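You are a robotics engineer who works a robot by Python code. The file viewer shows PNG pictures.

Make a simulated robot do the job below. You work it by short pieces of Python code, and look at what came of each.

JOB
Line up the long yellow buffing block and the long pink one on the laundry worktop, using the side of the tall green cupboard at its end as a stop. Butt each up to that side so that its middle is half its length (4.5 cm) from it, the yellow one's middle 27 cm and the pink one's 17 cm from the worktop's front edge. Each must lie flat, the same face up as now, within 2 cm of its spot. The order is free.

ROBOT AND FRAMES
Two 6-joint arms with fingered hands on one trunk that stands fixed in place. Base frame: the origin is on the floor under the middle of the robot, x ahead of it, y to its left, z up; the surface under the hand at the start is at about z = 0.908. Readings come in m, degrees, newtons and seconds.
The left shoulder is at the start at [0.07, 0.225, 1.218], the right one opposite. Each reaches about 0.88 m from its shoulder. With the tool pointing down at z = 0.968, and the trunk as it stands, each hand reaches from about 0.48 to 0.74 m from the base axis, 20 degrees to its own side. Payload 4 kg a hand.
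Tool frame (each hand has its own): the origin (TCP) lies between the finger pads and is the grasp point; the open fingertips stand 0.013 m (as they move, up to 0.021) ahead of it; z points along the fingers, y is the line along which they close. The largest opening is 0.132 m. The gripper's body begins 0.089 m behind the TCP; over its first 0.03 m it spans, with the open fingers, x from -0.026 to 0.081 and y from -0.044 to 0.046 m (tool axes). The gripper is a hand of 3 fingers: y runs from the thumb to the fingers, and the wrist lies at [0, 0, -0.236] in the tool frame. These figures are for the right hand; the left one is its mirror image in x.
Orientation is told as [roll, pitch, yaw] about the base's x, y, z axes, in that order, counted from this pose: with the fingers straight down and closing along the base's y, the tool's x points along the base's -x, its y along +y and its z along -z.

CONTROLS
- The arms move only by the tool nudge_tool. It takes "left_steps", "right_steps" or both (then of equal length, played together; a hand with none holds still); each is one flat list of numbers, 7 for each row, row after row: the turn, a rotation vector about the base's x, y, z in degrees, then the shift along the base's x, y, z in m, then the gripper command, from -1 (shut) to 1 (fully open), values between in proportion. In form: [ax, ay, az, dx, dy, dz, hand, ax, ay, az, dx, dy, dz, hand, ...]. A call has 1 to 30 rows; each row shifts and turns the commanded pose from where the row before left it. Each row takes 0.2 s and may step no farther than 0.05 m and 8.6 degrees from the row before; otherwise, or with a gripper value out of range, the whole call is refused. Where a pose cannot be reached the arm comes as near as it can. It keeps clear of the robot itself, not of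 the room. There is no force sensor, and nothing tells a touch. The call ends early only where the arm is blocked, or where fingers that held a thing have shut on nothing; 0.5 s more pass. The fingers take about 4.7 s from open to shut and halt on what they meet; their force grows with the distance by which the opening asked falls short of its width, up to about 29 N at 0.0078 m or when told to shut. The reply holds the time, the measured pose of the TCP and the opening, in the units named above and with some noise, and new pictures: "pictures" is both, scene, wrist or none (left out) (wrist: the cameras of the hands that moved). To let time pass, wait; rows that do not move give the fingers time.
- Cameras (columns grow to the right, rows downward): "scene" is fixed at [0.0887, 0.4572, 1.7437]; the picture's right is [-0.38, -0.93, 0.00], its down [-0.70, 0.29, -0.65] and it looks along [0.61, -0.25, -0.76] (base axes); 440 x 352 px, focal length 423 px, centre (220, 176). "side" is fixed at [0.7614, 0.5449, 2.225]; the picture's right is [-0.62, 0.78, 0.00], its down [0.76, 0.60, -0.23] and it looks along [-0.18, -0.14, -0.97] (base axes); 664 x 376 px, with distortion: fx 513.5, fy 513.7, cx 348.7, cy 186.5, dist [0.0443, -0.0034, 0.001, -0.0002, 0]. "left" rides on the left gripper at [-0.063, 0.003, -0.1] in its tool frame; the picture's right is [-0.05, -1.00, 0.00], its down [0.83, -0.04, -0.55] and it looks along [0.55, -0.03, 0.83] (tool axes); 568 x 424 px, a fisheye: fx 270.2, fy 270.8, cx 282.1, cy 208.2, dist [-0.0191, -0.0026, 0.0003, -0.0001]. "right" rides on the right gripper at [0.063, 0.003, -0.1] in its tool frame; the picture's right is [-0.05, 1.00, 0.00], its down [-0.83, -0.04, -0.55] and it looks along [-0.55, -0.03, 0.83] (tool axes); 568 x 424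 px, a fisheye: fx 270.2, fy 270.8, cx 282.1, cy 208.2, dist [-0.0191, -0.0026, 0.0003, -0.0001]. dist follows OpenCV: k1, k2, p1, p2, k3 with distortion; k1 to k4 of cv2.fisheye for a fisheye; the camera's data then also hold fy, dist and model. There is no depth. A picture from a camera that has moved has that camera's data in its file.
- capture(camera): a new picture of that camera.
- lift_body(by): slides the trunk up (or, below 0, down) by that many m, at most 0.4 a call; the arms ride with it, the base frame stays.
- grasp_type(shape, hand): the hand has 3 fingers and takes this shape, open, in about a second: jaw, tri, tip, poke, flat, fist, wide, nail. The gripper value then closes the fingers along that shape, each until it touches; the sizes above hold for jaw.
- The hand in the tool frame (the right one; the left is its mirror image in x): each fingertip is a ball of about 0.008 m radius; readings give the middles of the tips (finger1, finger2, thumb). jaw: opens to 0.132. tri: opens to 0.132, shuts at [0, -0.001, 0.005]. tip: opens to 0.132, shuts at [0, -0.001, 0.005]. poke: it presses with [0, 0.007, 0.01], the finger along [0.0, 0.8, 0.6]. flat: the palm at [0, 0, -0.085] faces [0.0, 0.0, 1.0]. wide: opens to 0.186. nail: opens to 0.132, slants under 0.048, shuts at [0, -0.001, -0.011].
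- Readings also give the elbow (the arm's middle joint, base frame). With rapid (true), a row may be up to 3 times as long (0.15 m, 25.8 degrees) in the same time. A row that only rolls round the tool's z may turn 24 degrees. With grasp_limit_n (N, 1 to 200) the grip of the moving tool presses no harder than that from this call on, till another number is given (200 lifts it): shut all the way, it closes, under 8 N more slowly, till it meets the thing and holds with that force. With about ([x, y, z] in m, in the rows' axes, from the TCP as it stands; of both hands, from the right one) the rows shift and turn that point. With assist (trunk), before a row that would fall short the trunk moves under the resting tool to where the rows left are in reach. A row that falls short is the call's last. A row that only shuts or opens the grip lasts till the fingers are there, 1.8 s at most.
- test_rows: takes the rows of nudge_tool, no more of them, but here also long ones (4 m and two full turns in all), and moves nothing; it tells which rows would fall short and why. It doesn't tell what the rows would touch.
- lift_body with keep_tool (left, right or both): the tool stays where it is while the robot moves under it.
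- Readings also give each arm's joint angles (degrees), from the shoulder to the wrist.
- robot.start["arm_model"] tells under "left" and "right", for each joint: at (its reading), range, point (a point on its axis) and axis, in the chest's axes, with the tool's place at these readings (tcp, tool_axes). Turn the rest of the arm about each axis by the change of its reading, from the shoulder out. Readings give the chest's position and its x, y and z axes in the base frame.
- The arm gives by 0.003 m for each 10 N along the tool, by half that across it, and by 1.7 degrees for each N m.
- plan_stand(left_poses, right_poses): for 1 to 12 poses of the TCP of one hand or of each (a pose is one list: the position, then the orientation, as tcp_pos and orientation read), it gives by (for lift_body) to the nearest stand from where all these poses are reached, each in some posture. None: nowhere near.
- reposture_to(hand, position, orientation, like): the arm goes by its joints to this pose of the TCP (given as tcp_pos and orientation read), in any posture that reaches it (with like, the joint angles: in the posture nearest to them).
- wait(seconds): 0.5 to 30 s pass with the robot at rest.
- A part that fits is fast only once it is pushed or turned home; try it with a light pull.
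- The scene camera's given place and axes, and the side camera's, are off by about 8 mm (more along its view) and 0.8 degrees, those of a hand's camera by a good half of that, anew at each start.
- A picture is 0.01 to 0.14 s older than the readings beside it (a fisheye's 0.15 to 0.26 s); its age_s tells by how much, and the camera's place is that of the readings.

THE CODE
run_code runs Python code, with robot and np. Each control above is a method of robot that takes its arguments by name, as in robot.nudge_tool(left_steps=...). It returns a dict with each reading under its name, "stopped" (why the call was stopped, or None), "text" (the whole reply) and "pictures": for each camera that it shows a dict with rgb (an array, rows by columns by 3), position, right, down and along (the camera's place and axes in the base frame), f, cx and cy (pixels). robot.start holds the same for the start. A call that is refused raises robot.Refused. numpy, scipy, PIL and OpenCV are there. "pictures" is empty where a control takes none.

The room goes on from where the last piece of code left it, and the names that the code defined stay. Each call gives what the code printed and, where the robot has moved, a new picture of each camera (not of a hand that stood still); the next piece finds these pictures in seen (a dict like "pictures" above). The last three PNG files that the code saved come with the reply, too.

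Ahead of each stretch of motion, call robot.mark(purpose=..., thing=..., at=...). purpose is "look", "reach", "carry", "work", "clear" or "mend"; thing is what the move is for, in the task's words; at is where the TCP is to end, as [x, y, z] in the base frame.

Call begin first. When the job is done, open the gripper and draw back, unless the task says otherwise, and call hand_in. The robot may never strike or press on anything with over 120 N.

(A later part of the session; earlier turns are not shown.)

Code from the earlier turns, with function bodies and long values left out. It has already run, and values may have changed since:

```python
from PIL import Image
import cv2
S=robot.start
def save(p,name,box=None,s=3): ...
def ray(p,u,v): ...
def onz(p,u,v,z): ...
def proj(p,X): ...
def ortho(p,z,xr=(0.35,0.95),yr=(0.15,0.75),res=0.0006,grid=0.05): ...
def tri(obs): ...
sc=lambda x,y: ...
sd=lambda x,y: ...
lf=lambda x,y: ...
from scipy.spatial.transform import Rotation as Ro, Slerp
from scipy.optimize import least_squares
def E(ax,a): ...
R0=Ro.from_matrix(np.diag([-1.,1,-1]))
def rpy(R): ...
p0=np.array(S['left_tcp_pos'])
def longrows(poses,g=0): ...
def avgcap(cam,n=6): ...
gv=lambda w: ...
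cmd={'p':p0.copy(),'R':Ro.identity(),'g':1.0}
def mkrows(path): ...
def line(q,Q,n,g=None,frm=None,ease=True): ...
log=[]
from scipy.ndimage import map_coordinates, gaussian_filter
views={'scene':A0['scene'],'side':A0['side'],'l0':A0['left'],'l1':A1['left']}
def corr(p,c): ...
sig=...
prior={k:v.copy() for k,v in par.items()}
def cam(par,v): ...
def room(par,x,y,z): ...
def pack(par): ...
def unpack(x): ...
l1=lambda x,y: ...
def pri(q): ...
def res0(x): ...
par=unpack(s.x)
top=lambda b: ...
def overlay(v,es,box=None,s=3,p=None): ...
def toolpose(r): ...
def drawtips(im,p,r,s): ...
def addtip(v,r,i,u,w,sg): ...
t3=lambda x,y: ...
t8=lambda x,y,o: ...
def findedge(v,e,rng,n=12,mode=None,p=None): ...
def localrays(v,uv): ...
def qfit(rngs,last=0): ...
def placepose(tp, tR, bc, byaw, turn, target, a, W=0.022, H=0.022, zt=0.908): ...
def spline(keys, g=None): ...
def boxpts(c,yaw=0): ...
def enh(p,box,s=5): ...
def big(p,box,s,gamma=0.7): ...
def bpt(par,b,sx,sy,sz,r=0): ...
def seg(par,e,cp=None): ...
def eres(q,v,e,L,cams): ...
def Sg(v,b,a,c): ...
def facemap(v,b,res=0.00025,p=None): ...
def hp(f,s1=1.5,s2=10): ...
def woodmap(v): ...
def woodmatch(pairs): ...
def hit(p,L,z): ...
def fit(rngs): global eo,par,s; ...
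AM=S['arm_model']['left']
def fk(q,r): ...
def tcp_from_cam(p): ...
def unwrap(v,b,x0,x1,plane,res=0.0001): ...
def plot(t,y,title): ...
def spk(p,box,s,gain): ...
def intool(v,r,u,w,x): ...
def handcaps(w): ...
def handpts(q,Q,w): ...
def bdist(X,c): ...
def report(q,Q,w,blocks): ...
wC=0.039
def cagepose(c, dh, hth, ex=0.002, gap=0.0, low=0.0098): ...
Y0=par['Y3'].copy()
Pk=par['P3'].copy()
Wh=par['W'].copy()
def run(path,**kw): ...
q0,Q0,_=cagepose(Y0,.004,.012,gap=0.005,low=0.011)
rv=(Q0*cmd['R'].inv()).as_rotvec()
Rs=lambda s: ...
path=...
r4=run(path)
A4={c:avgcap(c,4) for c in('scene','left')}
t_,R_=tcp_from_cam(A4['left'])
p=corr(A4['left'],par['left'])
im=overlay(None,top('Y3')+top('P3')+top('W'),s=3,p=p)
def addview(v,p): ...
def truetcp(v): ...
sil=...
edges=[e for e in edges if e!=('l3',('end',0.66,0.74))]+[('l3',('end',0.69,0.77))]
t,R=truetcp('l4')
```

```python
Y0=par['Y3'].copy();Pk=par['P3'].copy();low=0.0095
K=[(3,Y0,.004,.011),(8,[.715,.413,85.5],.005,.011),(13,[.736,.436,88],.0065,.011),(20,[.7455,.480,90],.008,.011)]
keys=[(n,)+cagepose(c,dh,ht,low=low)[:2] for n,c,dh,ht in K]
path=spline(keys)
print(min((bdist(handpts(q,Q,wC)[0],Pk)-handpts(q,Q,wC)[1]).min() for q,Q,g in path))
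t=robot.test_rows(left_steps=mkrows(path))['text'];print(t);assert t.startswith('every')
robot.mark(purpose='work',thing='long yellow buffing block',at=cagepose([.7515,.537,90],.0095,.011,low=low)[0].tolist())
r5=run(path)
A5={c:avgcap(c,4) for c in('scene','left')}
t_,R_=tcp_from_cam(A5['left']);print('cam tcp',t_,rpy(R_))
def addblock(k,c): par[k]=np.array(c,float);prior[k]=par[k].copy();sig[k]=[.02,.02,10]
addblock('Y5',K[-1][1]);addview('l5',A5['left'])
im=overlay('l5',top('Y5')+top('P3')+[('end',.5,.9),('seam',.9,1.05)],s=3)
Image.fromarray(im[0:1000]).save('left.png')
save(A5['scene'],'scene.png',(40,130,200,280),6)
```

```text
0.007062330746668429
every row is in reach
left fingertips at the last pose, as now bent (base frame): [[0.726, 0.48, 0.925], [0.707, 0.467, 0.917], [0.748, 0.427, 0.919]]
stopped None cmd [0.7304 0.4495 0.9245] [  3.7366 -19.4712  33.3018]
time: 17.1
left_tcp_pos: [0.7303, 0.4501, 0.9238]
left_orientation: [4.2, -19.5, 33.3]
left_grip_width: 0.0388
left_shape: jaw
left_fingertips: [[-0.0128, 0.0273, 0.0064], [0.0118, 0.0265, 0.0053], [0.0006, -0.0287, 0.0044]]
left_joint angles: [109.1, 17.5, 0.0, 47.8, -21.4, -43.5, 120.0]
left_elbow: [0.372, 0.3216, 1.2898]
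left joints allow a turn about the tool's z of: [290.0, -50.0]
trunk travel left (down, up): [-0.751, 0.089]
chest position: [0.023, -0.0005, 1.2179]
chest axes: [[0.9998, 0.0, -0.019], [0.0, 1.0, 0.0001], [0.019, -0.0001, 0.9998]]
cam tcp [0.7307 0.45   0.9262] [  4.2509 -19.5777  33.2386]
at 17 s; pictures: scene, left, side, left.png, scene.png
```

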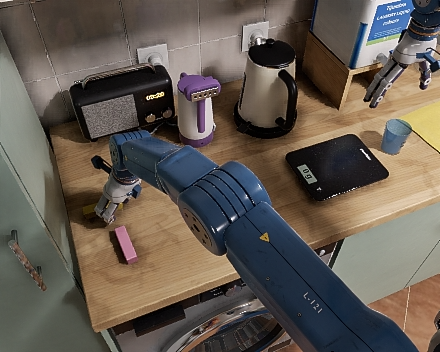

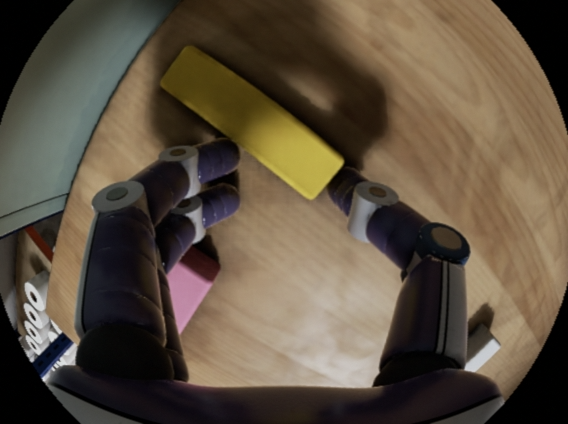

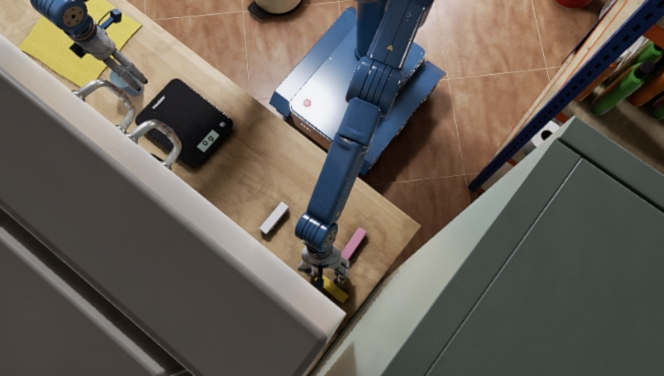

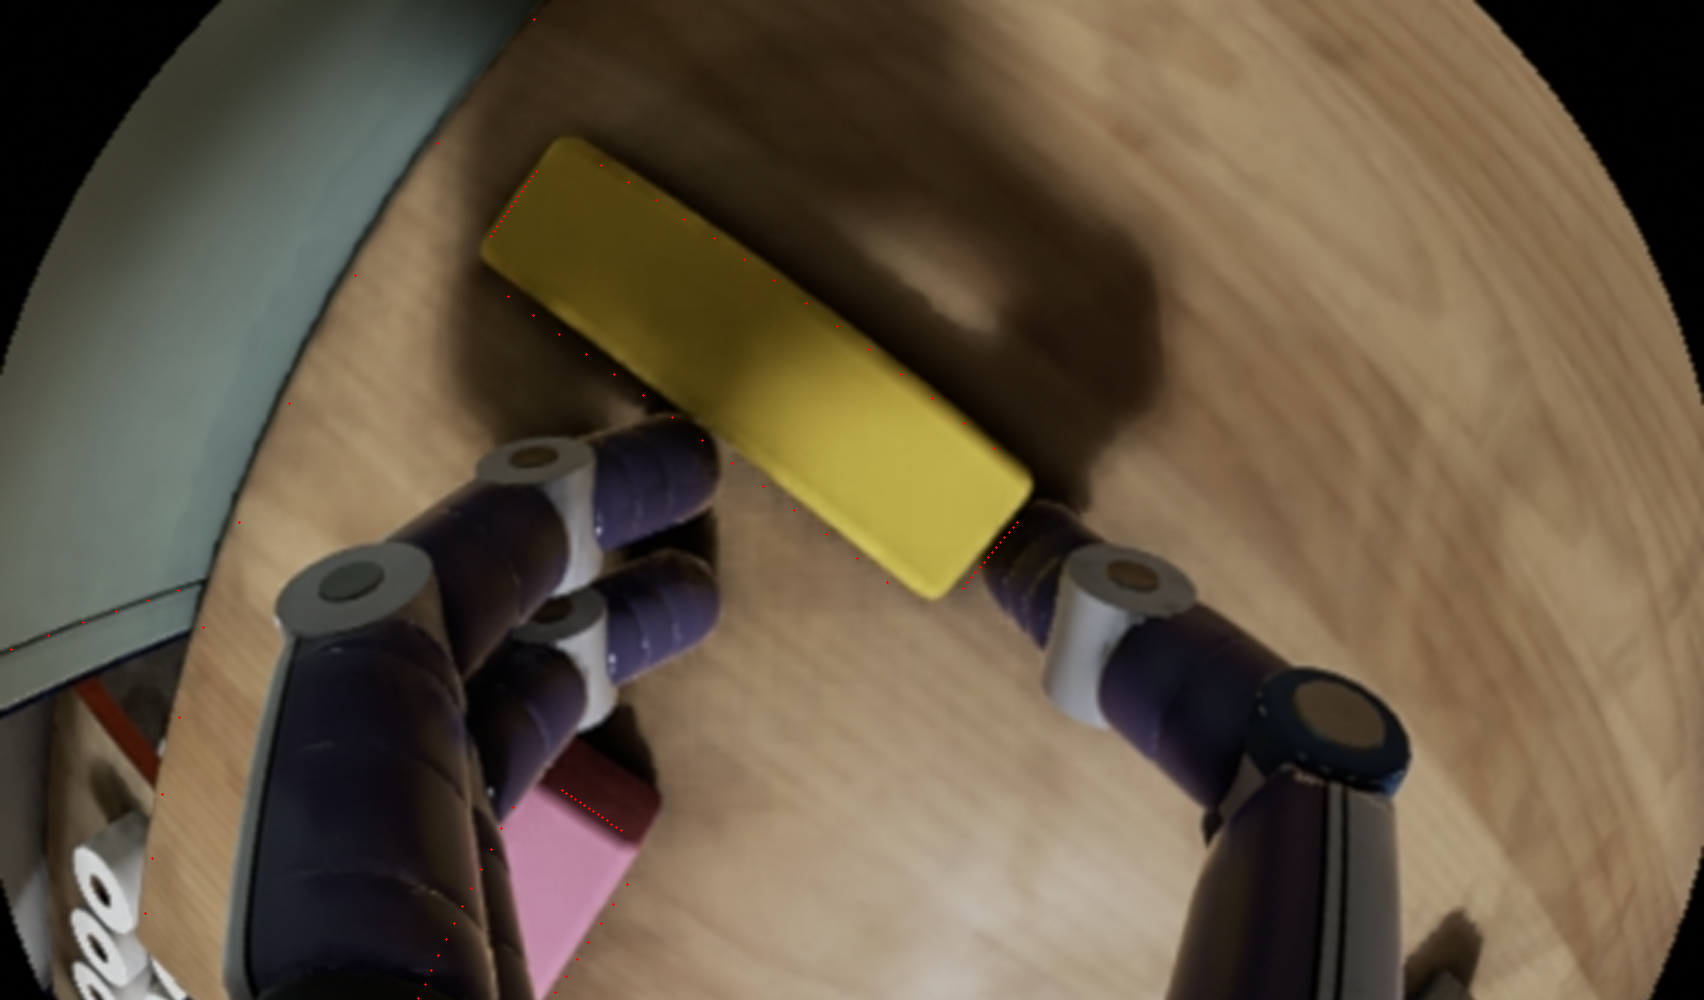

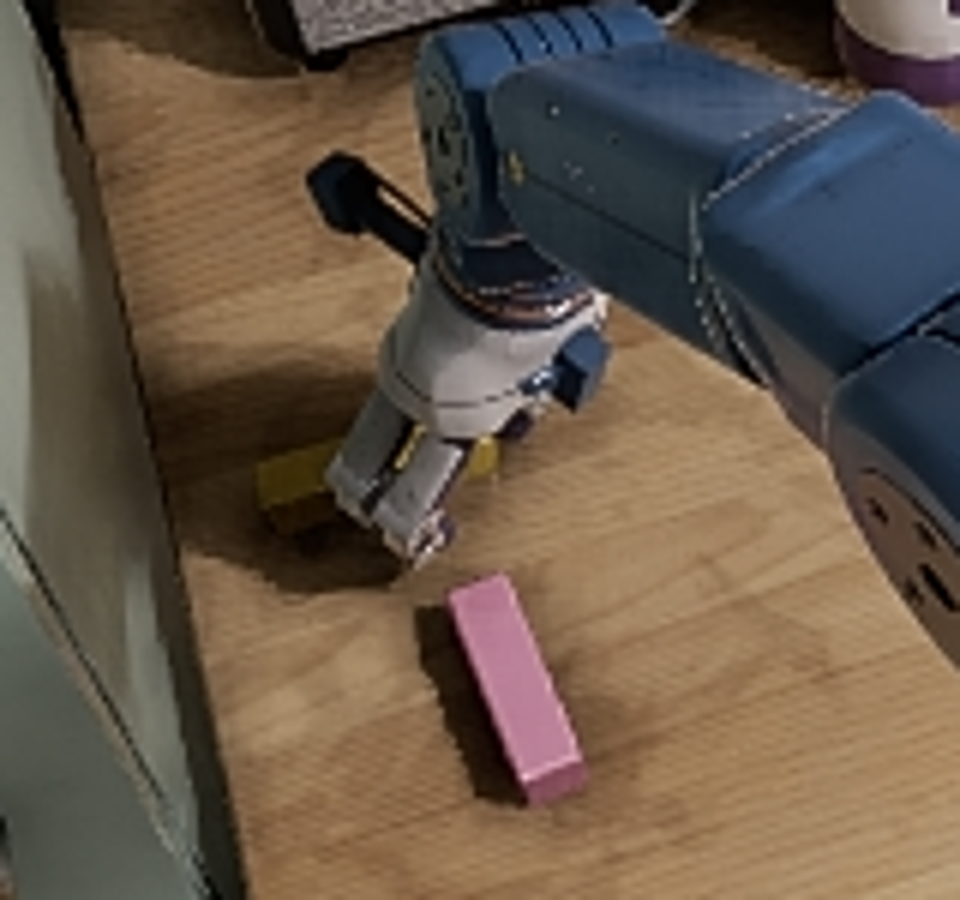

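```python
def topsil(v,b):
    # silhouette edges of block b as seen from view v
    c=par[b];o=E('z',-c[2]).apply(cam(par,v)['position']-[c[0],c[1],0]);out=[]
    for sy in(1,-1):
        z=0 if o[1]*sy>0.012 else 1;out.append(Sg(v,b,(-.8,sy,z),(.8,sy,z)))
    for sx in(1,-1):
        z=0 if o[0]*sx>0.045 else 1;out.append(Sg(v,b,(sx,-.7,z),(sx,.7,z)))
    return out
sil+=topsil('l5','Y5')+[Sg('l5','P3',(0,-1,1),(.8,-1,1)),Sg('l5','P3',(1,-1,.2),(1,-1,.8))]
edges+=[('l5',('end',0.50,0.63)),('l5',('end',0.63,0.79)),('l5',('seam',.9,1.0))]
par['Y5'][0]+=0.0015
qfit([5,3,1.5],7)
t,R=truetcp('l5');print(t,rpy(R),report(t,R,wC,{'Y':par['Y5']}))
X,rr=handpts(t,R,wC);c=par['Y5'];print(E('z',90-c[2]).apply(X[[0,36,72]]-[c[0],c[1],par['tab'][0]]))
Image.fromarray(overlay('l5',[e for w,e in edges+sil if w=='l5'])[:1100]).save('l5.png')
```

```text
scene [-0.0013  0.0031  0.0134 -0.5265  0.3859  0.0227] +- [0.0018 0.0012 0.0016 0.067  0.1118 0.1023]
side [ 0.005   0.0009 -0.0029  0.0651 -0.0591  0.1656] +- [0.0026 0.0023 0.002  0.1004 0.1132 0.1294]
left [ 0.0004  0.0056 -0.0001  0.0039  0.1853 -0.1817] +- [0.0003 0.0003 0.0005 0.0799 0.1017 0.1133]
l0 [ 0.0002  0.0005 -0.0004  0.1634 -0.0053 -0.0583] +- [0.0004 0.0004 0.0004 0.0797 0.0729 0.0712]
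l1 [-0.0008 -0.0002  0.0007 -0.0614  0.0779  0.0177] +- [0.0004 0.0004 0.0004 0.08   0.0781 0.0695]
Y [0.5987 0.3259 0.0503] +- [0.0004 0.0004 0.2914]
P [ 0.6277  0.4544 -0.0384] +- [0.0005 0.0004 0.2845]
W [ 0.7008  0.2554 -0.1987] +- [0.0004 0.0004 0.286 ]
dim [0.0237 0.0222] +- [0.0001 0.0002]
tab [ 0.9074  0.4805  0.5636 -0.0457] +- [0.0006 0.0007 0.0006 0.139 ]
cup [ 0.6177  0.5822  0.6005 -0.0001] +- [0.0006 0.0007 0.0007 0.0008]
l2 [-0.     -0.     -0.0009 -0.0275 -0.0945 -0.1856] +- [0.0004 0.0004 0.0004 0.0797 0.0804 0.0692]
l3 [ 0.0012  0.0008  0.0009 -0.1396  0.9701 -0.4651] +- [0.0005 0.0005 0.0004 0.0989 0.0901 0.0755]
Y3 [ 0.6903  0.3987 83.0794] +- [0.0004 0.0004 0.2348]
P3 [0.628  0.4564 3.7112] +- [0.0005 0.0004 0.2519]
Y2 [0.5981 0.326  0.1256] +- [0.0004 0.0004 0.3278]
dim3 [0.024  0.0226] +- [0.0001 0.0004]
r [0.003] +- [0.0003]
l4 [ 0.0005  0.0002 -0.0009  0.0284 -0.1371 -0.0974] +- [0.0004 0.0004 0.0004 0.1166 0.0834 0.0888]
Y5 [ 0.7472  0.4797 89.1486] +- [0.0006 0.0005 0.2537]
l5 [ 0.0008  0.0001  0.0013 -0.0973  0.1578  0.1857] +- [0.0005 0.0006 0.0004 0.1284 0.1155 0.1166]
l4 ('s', 'W', (1, 1, 0.2), (1, 1, 0.8), 'l4') -0.64 0.36
l5 ('s', 'Y5', (-0.8, 1, 1), (0.8, 1, 1), 'l5') -0.06 0.25
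l5 ('s', 'Y5', (-0.8, -1, 1), (0.8, -1, 1), 'l5') -0.02 0.40
l5 ('s', 'Y5', (1, -0.7, 1), (1, 0.7, 1), 'l5') -0.05 0.07
l5 ('s', 'Y5', (-1, -0.7, 1), (-1, 0.7, 1), 'l5') 0.04 0.13
l5 ('s', 'P3', (0, -1, 1), (0.8, -1, 1), 'l5') 0.40 0.08
l5 ('s', 'P3', (1, -1, 0.2), (1, -1, 0.8), 'l5') 0.27 0.04

[0.7309 0.4488 0.9249] [  4.0328 -19.4891  33.1744] tipz [18.1 10.1 11.3] low 2.1 wall 87/91 reach 0.631 Y 0.4
[[-0.0211 -0.0012  0.0187]
 [-0.0399 -0.0139  0.0107]
 [ 0.0016 -0.0534  0.0119]]
at 17 s; pictures: l5.png
```

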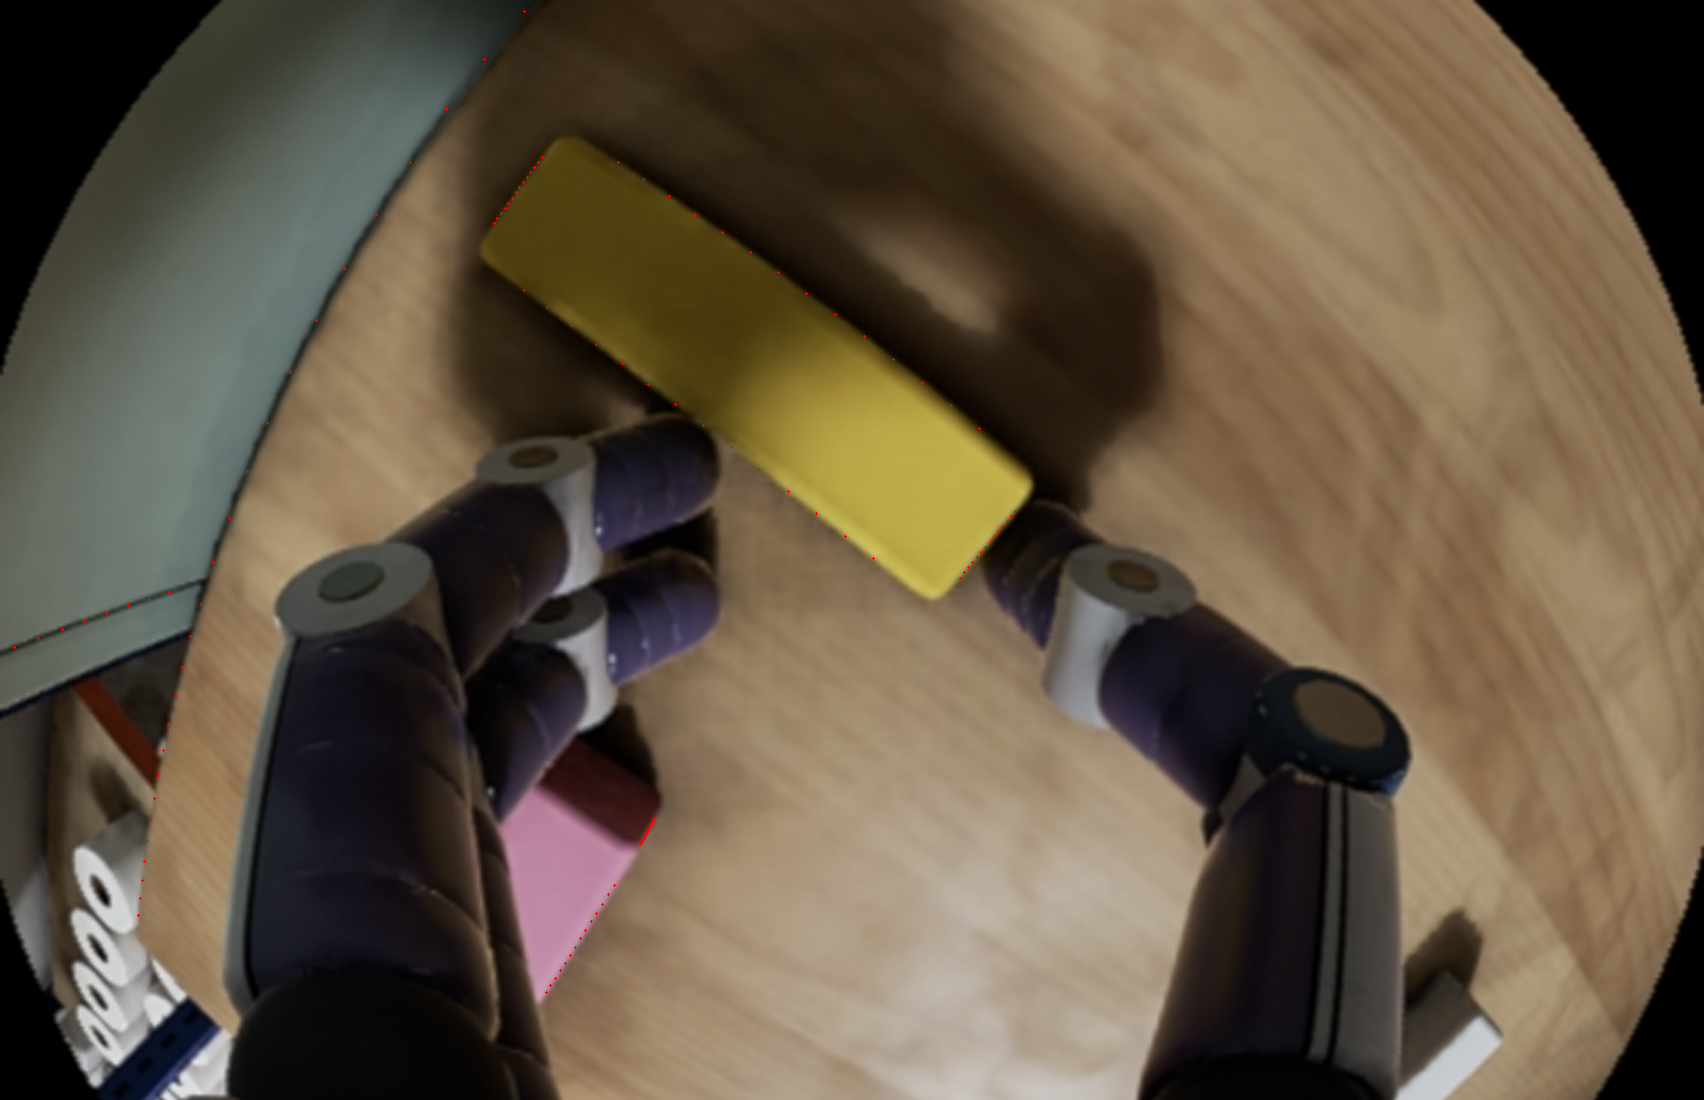

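```python
K=[(1,[.7458,.484,90.1],.008,.011),(7,[.7490,.530,90.7],.0093,.0108),(10,[.7495,.5390,90.8],.0095,.0108)]
keys=[(n,)+cagepose(c,dh,ht,low=0.0090)[:2] for n,c,dh,ht in K]
path=spline(keys);print(report(*path[-1][:2],wC,{'P':Pk}))
t=robot.test_rows(left_steps=mkrows(path))['text'];print(t);assert t.startswith('every')
robot.mark(purpose='work',thing='long yellow buffing block',at=path[-1][0].tolist())
r6=run(path)
A6={c:avgcap(c,4) for c in('scene','left','side')}
t_,R_=tcp_from_cam(A6['left']);print('cam tcp',t_,rpy(R_))
addblock('Y6',[.751,.5372,90]);addview('l6',A6['left'])
im=overlay('l6',top('Y6')+top('P3')+[('end',.5,.9),('seam',.9,1.05)],s=3)
Image.fromarray(im[0:1100]).save('left.png')
Image.fromarray(big(A6['scene'],(30,140,160,270),7)).save('scene.png')
Image.fromarray(big(A6['side'],(280,230,400,340),7)).save('side.png')
```

```text
tipz [18.5  9.  10.8] low 1.0 wall 29/36 reach 0.640 P 56.1
every row is in reach
left fingertips at the last pose, as now bent (base frame): [[0.73, 0.538, 0.925], [0.711, 0.526, 0.917], [0.752, 0.486, 0.918]]
stopped None cmd [0.7347 0.5081 0.9244] [  4.311  -23.318   33.4943]
time: 19.6
left_tcp_pos: [0.7364, 0.5088, 0.9264]
left_orientation: [4.7, -22.9, 33.6]
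left_grip_width: 0.0409
left_shape: jaw
left_fingertips: [[-0.0128, 0.0273, 0.0064], [0.0116, 0.0284, 0.0057], [0.0001, -0.0315, 0.0049]]
left_joint angles: [105.4, 21.8, 0.0, 40.5, -21.1, -42.8, 115.4]
left_elbow: [0.3668, 0.3457, 1.2686]
left joints allow a turn about the tool's z of: [280.0, -60.0]
trunk travel left (down, up): [-0.751, 0.089]
chest position: [0.0233, -0.0019, 1.2173]
chest axes: [[0.9998, 0.0, -0.0191], [0.0, 1.0, 0.001], [0.0191, -0.001, 0.9998]]
cam tcp [0.7364 0.5084 0.9268] [  4.6436 -23.0221  33.5629]
at 20 s; pictures: scene, left, side, left.png, scene.png, side.png
```

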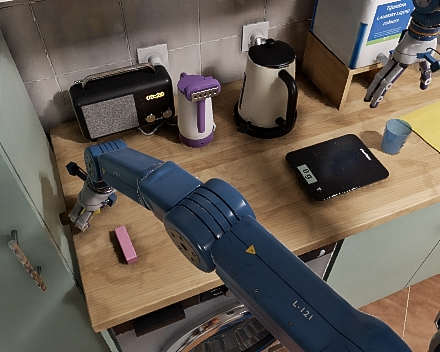

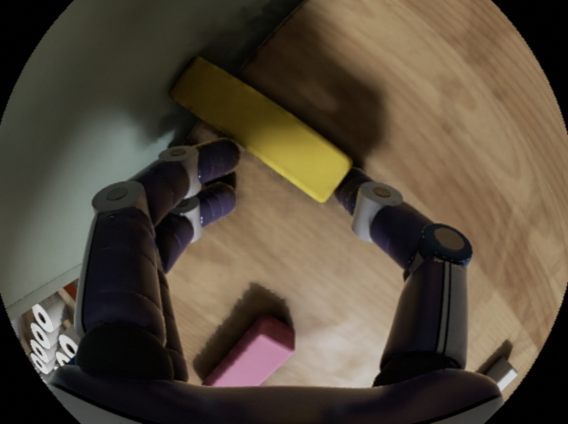

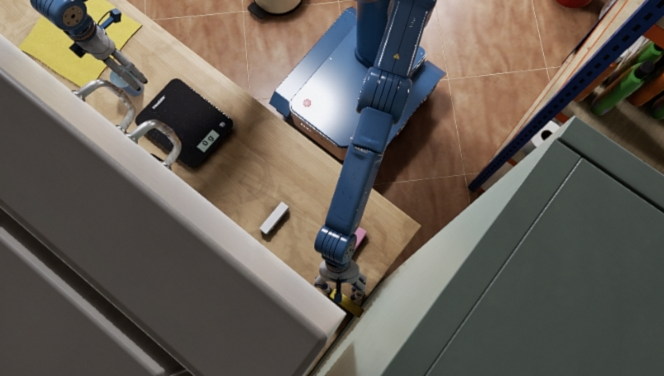

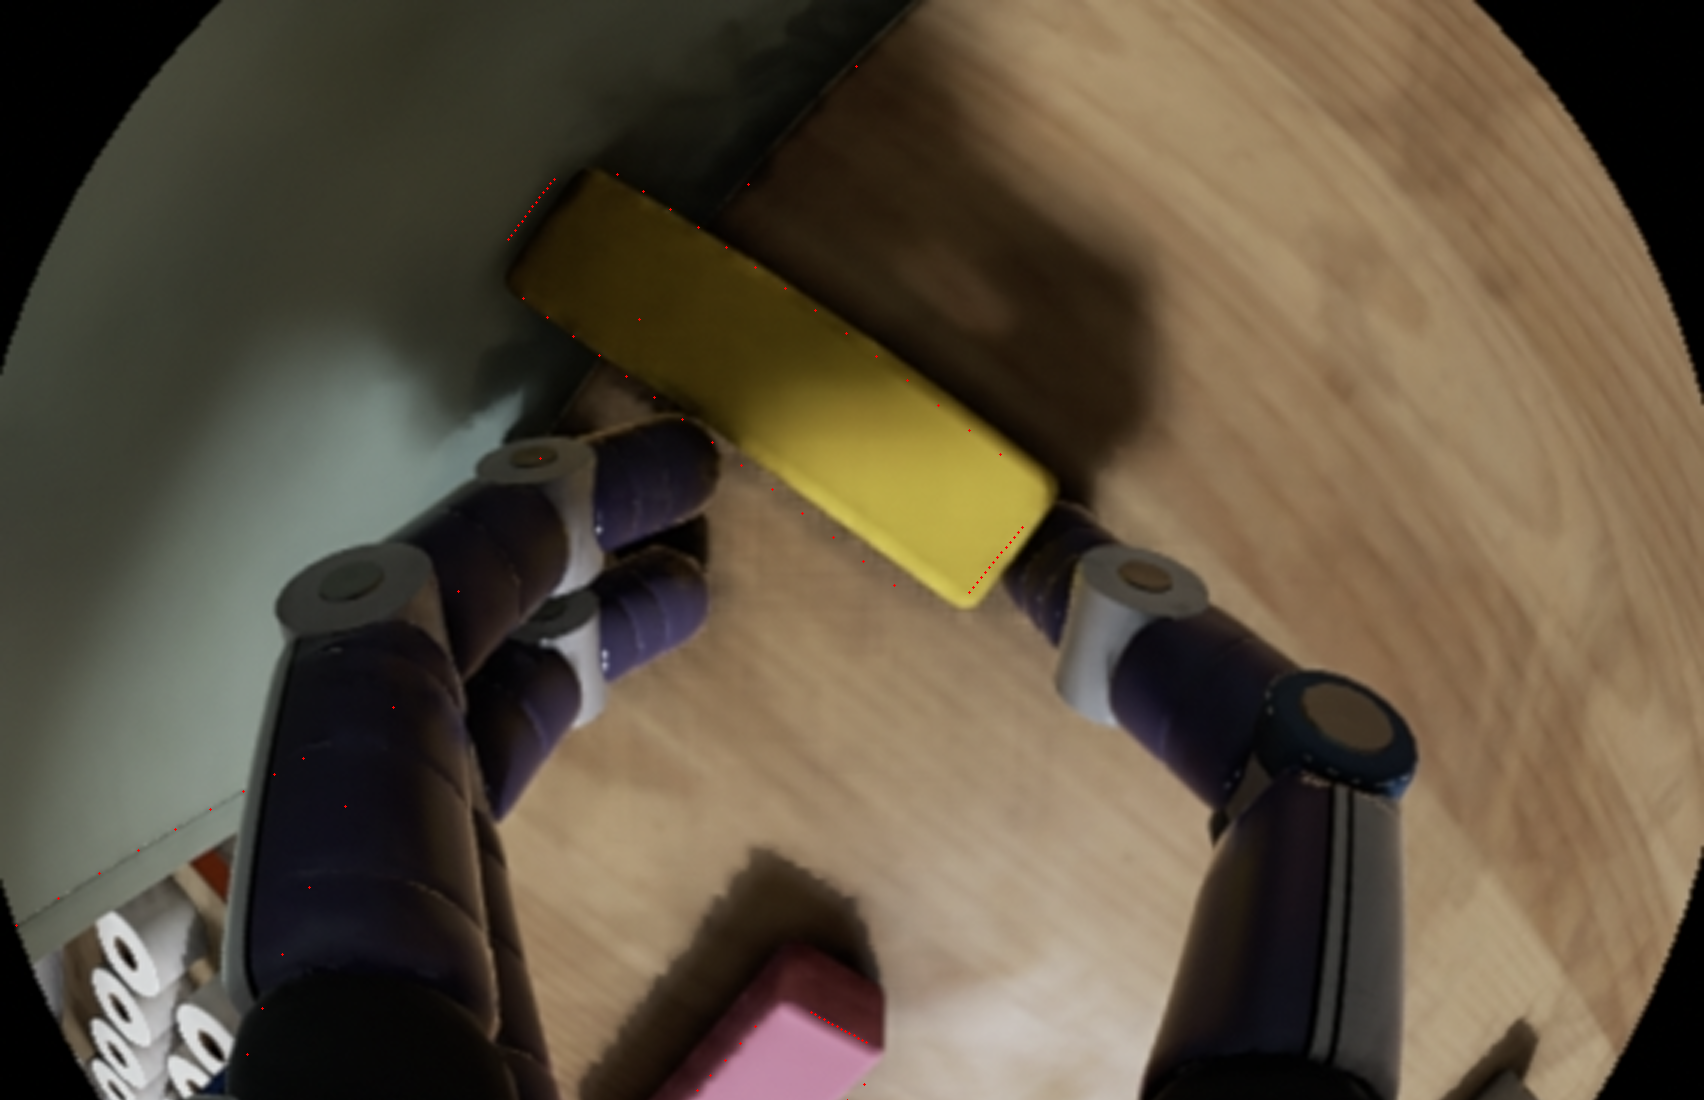

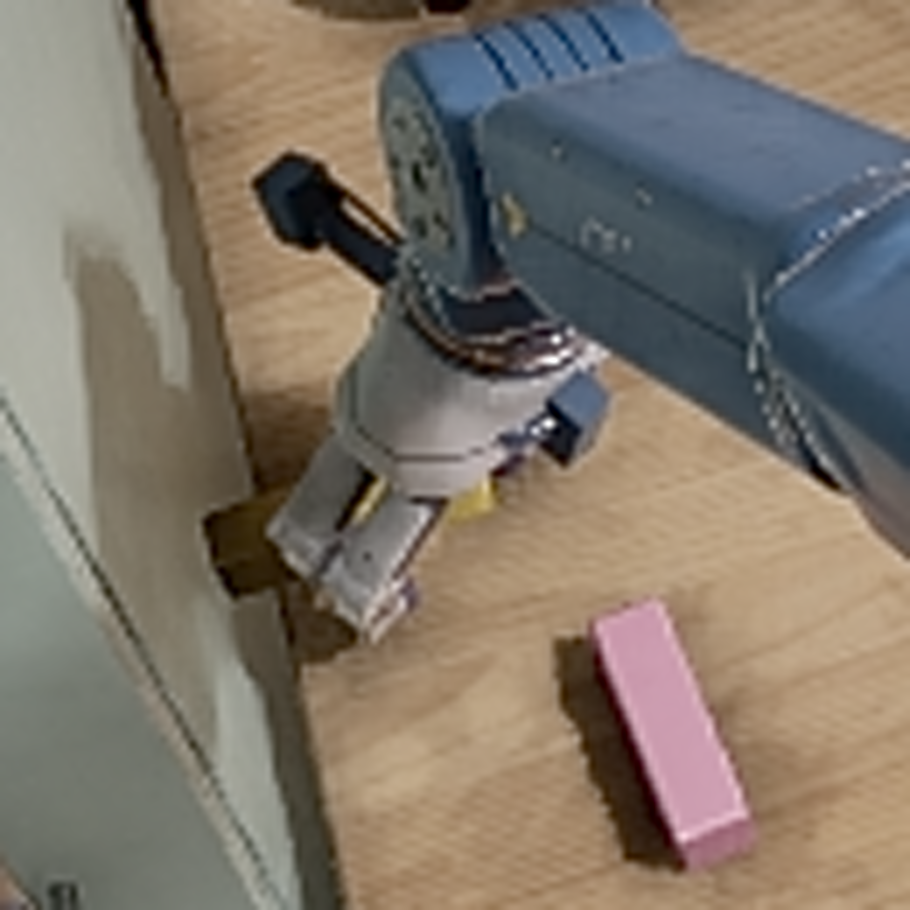

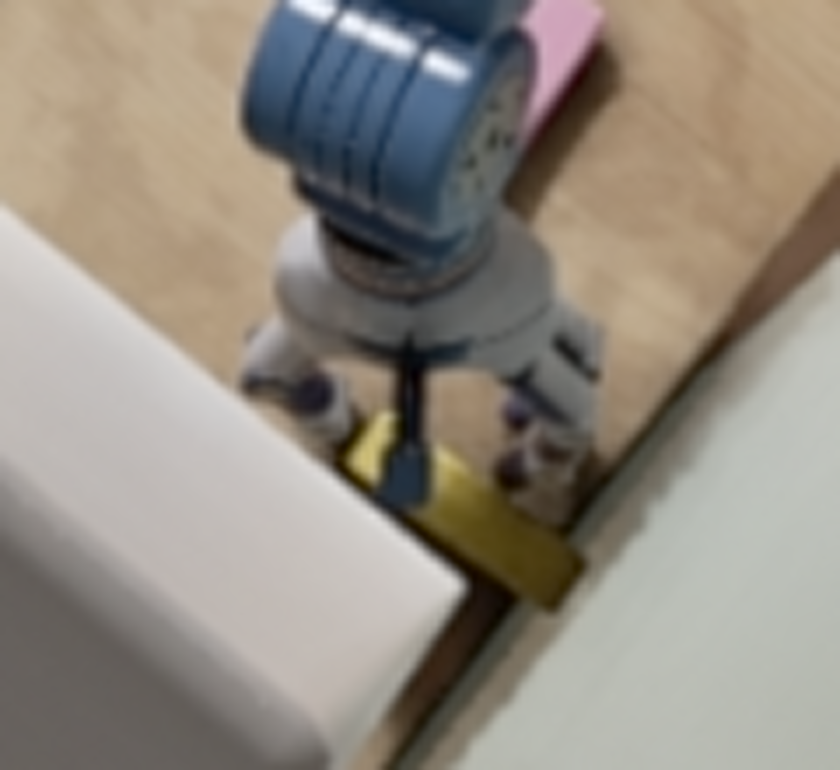

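```python
def fit6(p,c0,tilt=True,rngs=(8,5,3,2,1.5),skip=(),v='tmp'):
    # 6-dof fit of a 90x24x22 rounded block to its outline in picture p (corrected camera)
    x=np.array([c0[0],c0[1],0.9185,0,0,c0[2]],float);r=.003;h=np.array([.045,.012,.011])-r
    def segs(x):
        R=Ro.from_euler('xyz',x[3:],degrees=True);o=R.inv().apply(p['position']-x[:3]);out=[]
        for sy in(1,-1): z=-1 if o[1]*sy>.012 else 1;out.append(((-.85,sy,z),(.85,sy,z)))
        for sx in(1,-1): z=-1 if o[0]*sx>.045 else 1;out.append(((sx,-.8,z),(sx,.8,z)))
        res=[]
        for i,(a,b) in enumerate(out):
            if i in skip: continue
            a,b=x[:3]+R.apply(h*a),x[:3]+R.apply(h*b);n=np.cross(a-p['position'],b-p['position']);n/=np.linalg.norm(n)
            if n@((a+b)/2-x[:3])<0:n=-n
            res.append((a+n*r,b+n*r))
        return res
    im=p['rgbf']+6;ch=(im[...,0]-im[...,2])/im.sum(-1) if v!='pink' else (im[...,2]-im[...,1])/im.sum(-1)
    for rng in rngs:
        obs=[]
        for a,b in segs(x):
            X=np.linspace(a,b,14);uv=proj(p,X);t=proj(p,X+(b-a)*1e-3)-uv;t/=np.linalg.norm(t,axis=1)[:,None];nr=np.stack([-t[:,1],t[:,0]],1)
            if nr[7]@(uv[7]-proj(p,x[:3])[0])<0: nr=-nr
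            ss=np.arange(-rng-1,rng+1.01,.1);o=[]
            for c,nn in zip(uv,nr):
                g=-gaussian_filter(map_coordinates(ch,[c[1]+ss*nn[1],c[0]+ss*nn[0]],order=1),6,order=1,mode='nearest');o.append(ray(p,*(c+ss[10+np.argmax(g[10:-10])]*nn))[1])
            obs.append(np.array(o))
        def f(x):
            rr=[[(x[2]-.9185)/(.004 if tilt else .0007),x[3]/(5 if tilt else .1),x[4]/(5 if tilt else .1)]]
            for (a,b),L in zip(segs(x),obs):
                n=np.cross(a-p['position'],b-p['position']);rr.append(L@n/np.linalg.norm(n)*p['f'])
            return np.concatenate(rr)
        s_=least_squares(f,x,x_scale='jac',loss='soft_l1');x=s_.x
    im=big(p,(0,0,p['rgb'].shape[1],p['rgb'].shape[0]),3)
    for a,b in segs(x):
        for u,w in (proj(p,np.linspace(a,b,14))+.5)*3-.5: cv2.circle(im,(int(round(u)),int(round(w))),1,(255,0,0),-1)
    return x,s_.cost,im
for v,c in(('l5',par['Y5']),('l6',[.7525,.5335,91.5])):
    x,cst,im=fit6(cam(par,v),c);print(v,x,cst)
Image.fromarray(im[50:750,350:1300]).save('l6.png')
```

```text
l5 [ 0.7475  0.4795  0.9242  0.1031  5.3204 89.3828] 15.28906960972466
l6 [ 0.7521  0.5347  0.9241  2.7311  7.1581 91.9992] 11.91924984786856
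at 20 s; pictures: l6.png
```

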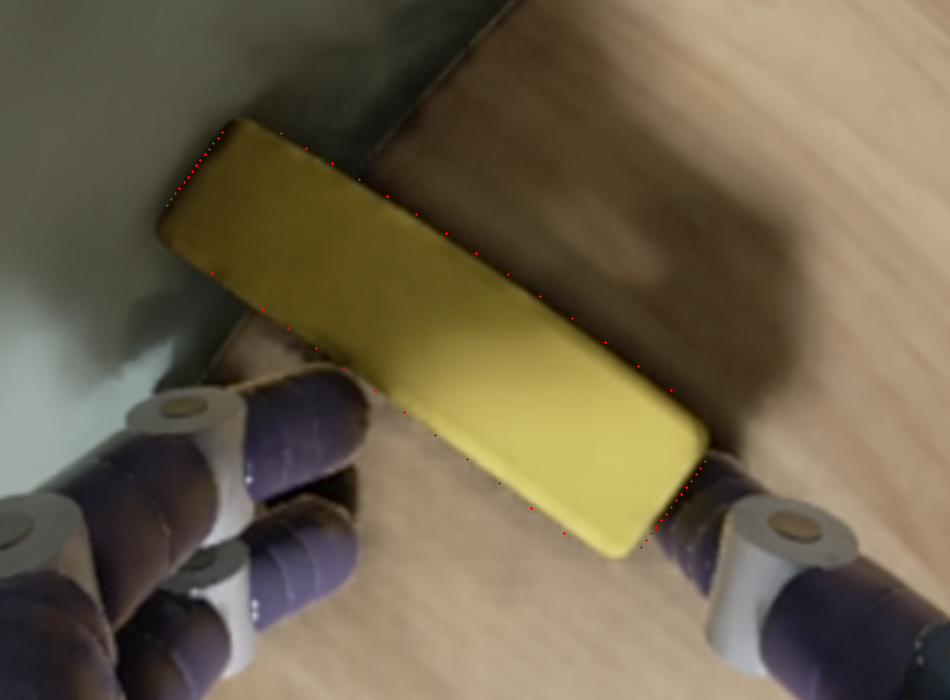

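```python
bP=17;offP=0.021
def sidepose(c,h=0.0140,b=bP):
    Q=E('z',c[2])*E('y',-b);m=np.array([c[0],c[1],0.908+h])+E('z',c[2]).apply([-offP,0,0])
    return m-(Q*R0).apply([0,-0.0005,0.005]),Q
Pk=par['P3'].copy();Yf=[.752,.535,91]
poses=[(cmd['p'],cmd['R']),(cmd['p']+[-.004,-.008,.003],cmd['R']),(cmd['p']+[-.015,-.015,.035],cmd['R']),sidepose(Pk,.045),sidepose(Pk)]
for c in([.640,.485,50],[.650,.515,88],[.6505,.537,90],[.6505,.537,93]):
    poses.append(sidepose(c));print(report(*poses[-1],0.023,{'P':c,'Y':Yf}))
poses.append((poses[-2][0]+[0,-.03,.06],poses[-2][1]))
print(robot.test_rows(left_steps=longrows(poses))['text'])
def ik(q,Q,j0):
    T0=np.array(AM['tool_axes']).T;Cx=np.array(S['chest axes']).T
    def fkR(j):
        R=Ro.identity()
        for i in range(6,-1,-1):
            ax=np.array(AM['axis'][i])
            if ax.any(): R=Ro.from_rotvec(ax/np.linalg.norm(ax)*np.radians(j[i]-AM['at'][i]))*R
        return Ro.from_matrix(Cx)*R*Ro.from_matrix(Cx).inv()
    o=p0-fk(AM['at'],None)
    return least_squares(lambda j:np.r_[(fk(j,None)+fkR(j).apply(o)-q)*100,(fkR(j)*Q.inv()).as_rotvec()*20,j[2]],j0).x
j=np.array(r6['left_joint angles'])
for q,Q in poses: j=ik(q,Q,j);print(j.round(1))
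```

```text
tipz [17.5 10.5 15. ] low 2.5 wall 75/57 reach 0.549 P -0.0 Y 94.2
tipz [17.5 10.5 15. ] low 2.5 wall 68/35 reach 0.613 P -0.0 Y 46.1
tipz [17.5 10.5 15. ] low 2.5 wall 47/14 reach 0.624 P -0.0 Y 43.5
tipz [17.5 10.5 15. ] low 2.5 wall 48/13 reach 0.628 P -0.0 Y 42.2
every row is in reach
left fingertips at the last pose, as now bent (base frame): [[0.623, 0.498, 0.985], [0.621, 0.475, 0.977], [0.682, 0.487, 0.982]]
[107.3  20.9  -0.   47.  -25.1 -38.4 120. ]
[109.4  20.5  -0.   50.7 -27.2 -37.2 122.4]
[116.4  21.   -0.   58.2 -31.6 -37.3 125.6]
[138.7  40.1  -0.   90.7 -43.1 -30.1  96.3]
[134.1  39.5   0.   89.9 -42.  -26.   95.7]
[126.4  25.   -0.   81.8 -44.9 -33.1 153.7]
[110.8  18.1  -0.   51.6 -28.8 -55.5 176.6]
[107.9  19.7   0.   45.6 -27.4 -58.2 174.8]
[106.   19.3  -0.   41.8 -26.1 -60.8 176.6]
[116.8  17.3   0.   52.  -28.8 -61.7 177.5]
at 20 s; pictures: scene, side
```

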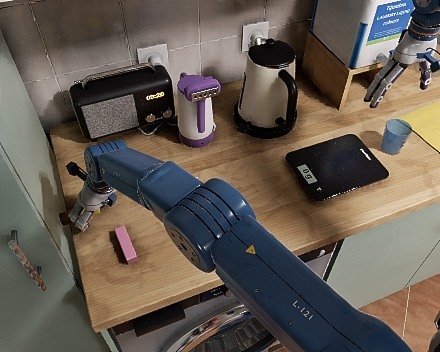

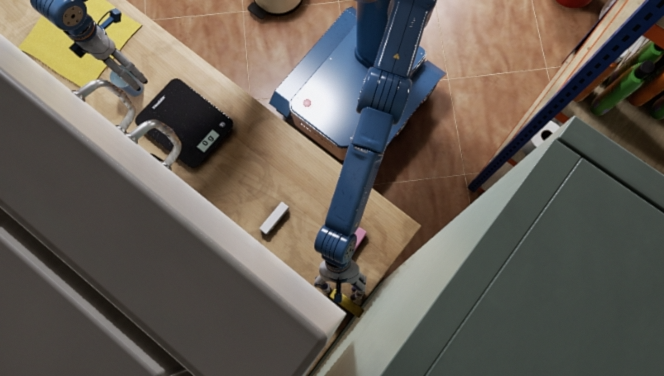

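```python
Cx=np.array(S['chest axes']).T;T0=np.array(AM['tool_axes']).T
def fkfull(j):
    p=np.array(AM['tcp']);R=Ro.from_matrix(T0)
    for i in range(6,-1,-1):
        ax=np.array(AM['axis'][i])
        if not ax.any(): continue
        Q=Ro.from_rotvec(ax/np.linalg.norm(ax)*np.radians(j[i]-AM['at'][i]));o=np.array(AM['point'][i]);p=o+Q.apply(p-o);R=Q*R
    return np.array([0.0234,0,1.2177])+Cx@p,Ro.from_matrix(Cx)*R
offs=[];rots=[]
for r in [S]+log:
    p,R=fkfull(r['left_joint angles']);t,Rt=toolpose(r);offs.append(R.inv().apply(t-p));rots.append((R.inv()*Rt).as_rotvec(degrees=True));print(offs[-1],rots[-1].round(2),(Rt*R.inv()).as_rotvec(degrees=True).round(2))
def mdl(j,x):
    p,R=fkfull(np.array(j)+x[:7]);return p+R.apply(x[7:10])+x[10:13],R
def f(x):
    o=[x[:7]/3,x[10:13]/.005]
    for r in [S]+log:
        p,R=mdl(r['left_joint angles'],x);t,Rt=toolpose(r);o+=[(p-t)/.001,(R*Rt.inv()).as_rotvec(degrees=True)/.2]
    return np.concatenate(o)
s_=least_squares(f,np.zeros(13),x_scale='jac');xm=s_.x;print(xm,s_.cost)
def ik(q,Q,j0):
    def g(j):
        p,R=mdl(j,xm);return np.r_[(p-q)*100,(R*(Q*R0).inv()).as_rotvec()*20,j[2]]
    return least_squares(g,j0).x
j=np.array(r6['left_joint angles'])
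for q,Q in poses: j=ik(q,Q,j);print(j.round(1))
```

```text
[-0.0215 -0.0001  0.0145] [-0.   1.2 -0.1] [0.  1.2 0.1]
[-0.0222 -0.0002  0.0077] [0.13 1.12 0.08] [-0.14  1.12 -0.05]
[-0.0205  0.      0.0069] [-0.08  1.11  0.11] [ 0.05  1.11 -0.13]
[-0.0181  0.0084  0.0108] [0.6  0.84 0.38] [-0.03  1.09 -0.14]
[-0.0118 -0.0096  0.0144] [-0.54  0.89  0.04] [-0.03  1.04  0.09]
[-0.0074 -0.0107  0.0191] [-0.62  0.9   0.21] [0.02 1.11 0.07]
[-0.0076 -0.0105  0.0184] [-0.71  0.97  0.33] [0.08 1.25 0.05]
[-1.6032 -0.2254  0.     -0.4433  0.2213  0.0123  0.0521 -0.0007  0.0003
 -0.0019  0.0215  0.0014 -0.0014] 15.085541702997551
[106.   22.   -0.   42.1 -21.7 -41.4 115.8]
[108.4  21.8  -0.   46.4 -23.9 -39.8 118.1]
[116.   22.3   0.   54.7 -28.8 -39.4 121.6]
[138.   38.7   0.   89.1 -39.5 -30.5  93.7]
[133.4  38.1   0.   88.2 -37.8 -26.6  92.6]
[127.   27.8   0.   80.5 -43.9 -33.8 150. ]
[114.5  22.3  -0.   56.6 -31.1 -52.5 175.5]
[112.   23.8  -0.   51.2 -29.6 -54.9 173.7]
[110.7  23.4   0.   48.8 -28.6 -56.8 175.8]
[121.2  21.6   0.   57.9 -31.6 -58.6 176.9]
at 20 s; pictures: none, as the robot has not moved
```

```python
c0=cmd['p'].copy();Qc=cmd['R']
Qg=E('z',Pk[2]);rv=(Qg*Qc.inv()).as_rotvec();Rs=lambda s:Ro.from_rotvec(rv*s)*Qc
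path=spline([(3,c0+[-.0003,-.005,.0003],Qc),(5,c0+[-.004,-.011,.003],Qc),(9,c0+[-.022,-.020,.034],Rs(.15))])
for q,Q,g in path: print(report(q,Q,wC,{'Y':Yf,'P':Pk}))
t=robot.test_rows(left_steps=mkrows(path))['text'];print(t);assert t.startswith('every')
robot.mark(purpose='clear',thing='long yellow buffing block',at=path[-1][0].tolist())
r7=run(path)
A7={c:avgcap(c,4) for c in('scene','left','side')}
t_,R_=tcp_from_cam(A7['left']);print('cam tcp',t_,rpy(R_))
del views['l6'],par['l6'];addview('l7',A7['left']);par['Y6']=np.array(Yf,float)
im=overlay('l7',[e for v,e in topsil('l7','Y6')+topsil('l7','P3')]+[('end',.5,.9),('seam',.9,1.05)],s=3)
Image.fromarray(im[0:1200]).save('left.png')
Image.fromarray(big(A7['scene'],(30,140,160,270),7)).save('scene.png')
Image.fromarray(big(A7['side'],(280,230,400,340),7)).save('side.png')
```

```text
tipz [18.5  9.  10.8] low 1.0 wall 30/38 reach 0.639 Y -2.8 P 54.6
tipz [18.6  9.1 10.9] low 1.1 wall 32/39 reach 0.639 Y -1.1 P 53.0
tipz [18.8  9.3 11.1] low 1.3 wall 34/41 reach 0.638 Y 1.0 P 51.1
tipz [19.7 10.2 12. ] low 2.2 wall 37/44 reach 0.635 Y 3.8 P 48.3
tipz [21.5 12.  13.8] low 4.0 wall 40/47 reach 0.632 Y 6.6 P 45.1
tipz [25.2 15.8 17.6] low 7.8 wall 42/50 reach 0.629 Y 9.5 P 42.9
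tipz [31.9 22.8 24.3] low 14.8 wall 44/52 reach 0.625 Y 12.3 P 40.1
tipz [40.9 32.2 33.4] low 24.2 wall 45/54 reach 0.622 Y 18.2 P 37.4
tipz [51.8 43.7 44.6] low 35.7 wall 46/55 reach 0.620 Y 28.2 P 37.9
every row is in reach
left fingertips at the last pose, as now bent (base frame): [[0.71, 0.519, 0.959], [0.689, 0.51, 0.951], [0.73, 0.463, 0.951]]
stopped None cmd [0.7127 0.4881 0.9584] [  4.4633 -19.7257  28.9024]
time: 22.0
left_tcp_pos: [0.7134, 0.4899, 0.9575]
left_orientation: [4.8, -19.8, 29.0]
left_grip_width: 0.0386
left_shape: jaw
left_fingertips: [[-0.0123, 0.027, 0.0053], [0.0117, 0.0264, 0.0051], [0.0005, -0.0277, 0.0036]]
left_joint angles: [116.0, 23.0, 0.0, 53.9, -24.6, -42.3, 113.0]
left_elbow: [0.3505, 0.3519, 1.3223]
left joints allow a turn about the tool's z of: [280.0, -60.0]
trunk travel left (down, up): [-0.751, 0.089]
chest position: [0.0235, 0.0002, 1.2173]
chest axes: [[0.9998, 0.0, -0.0194], [0.0, 1.0, -0.0001], [0.0194, 0.0001, 0.9998]]
cam tcp [0.7119 0.4888 0.9565] [  4.6799 -19.7073  28.9672]
at 22 s; pictures: scene, left, side, left.png, scene.png, side.png
```

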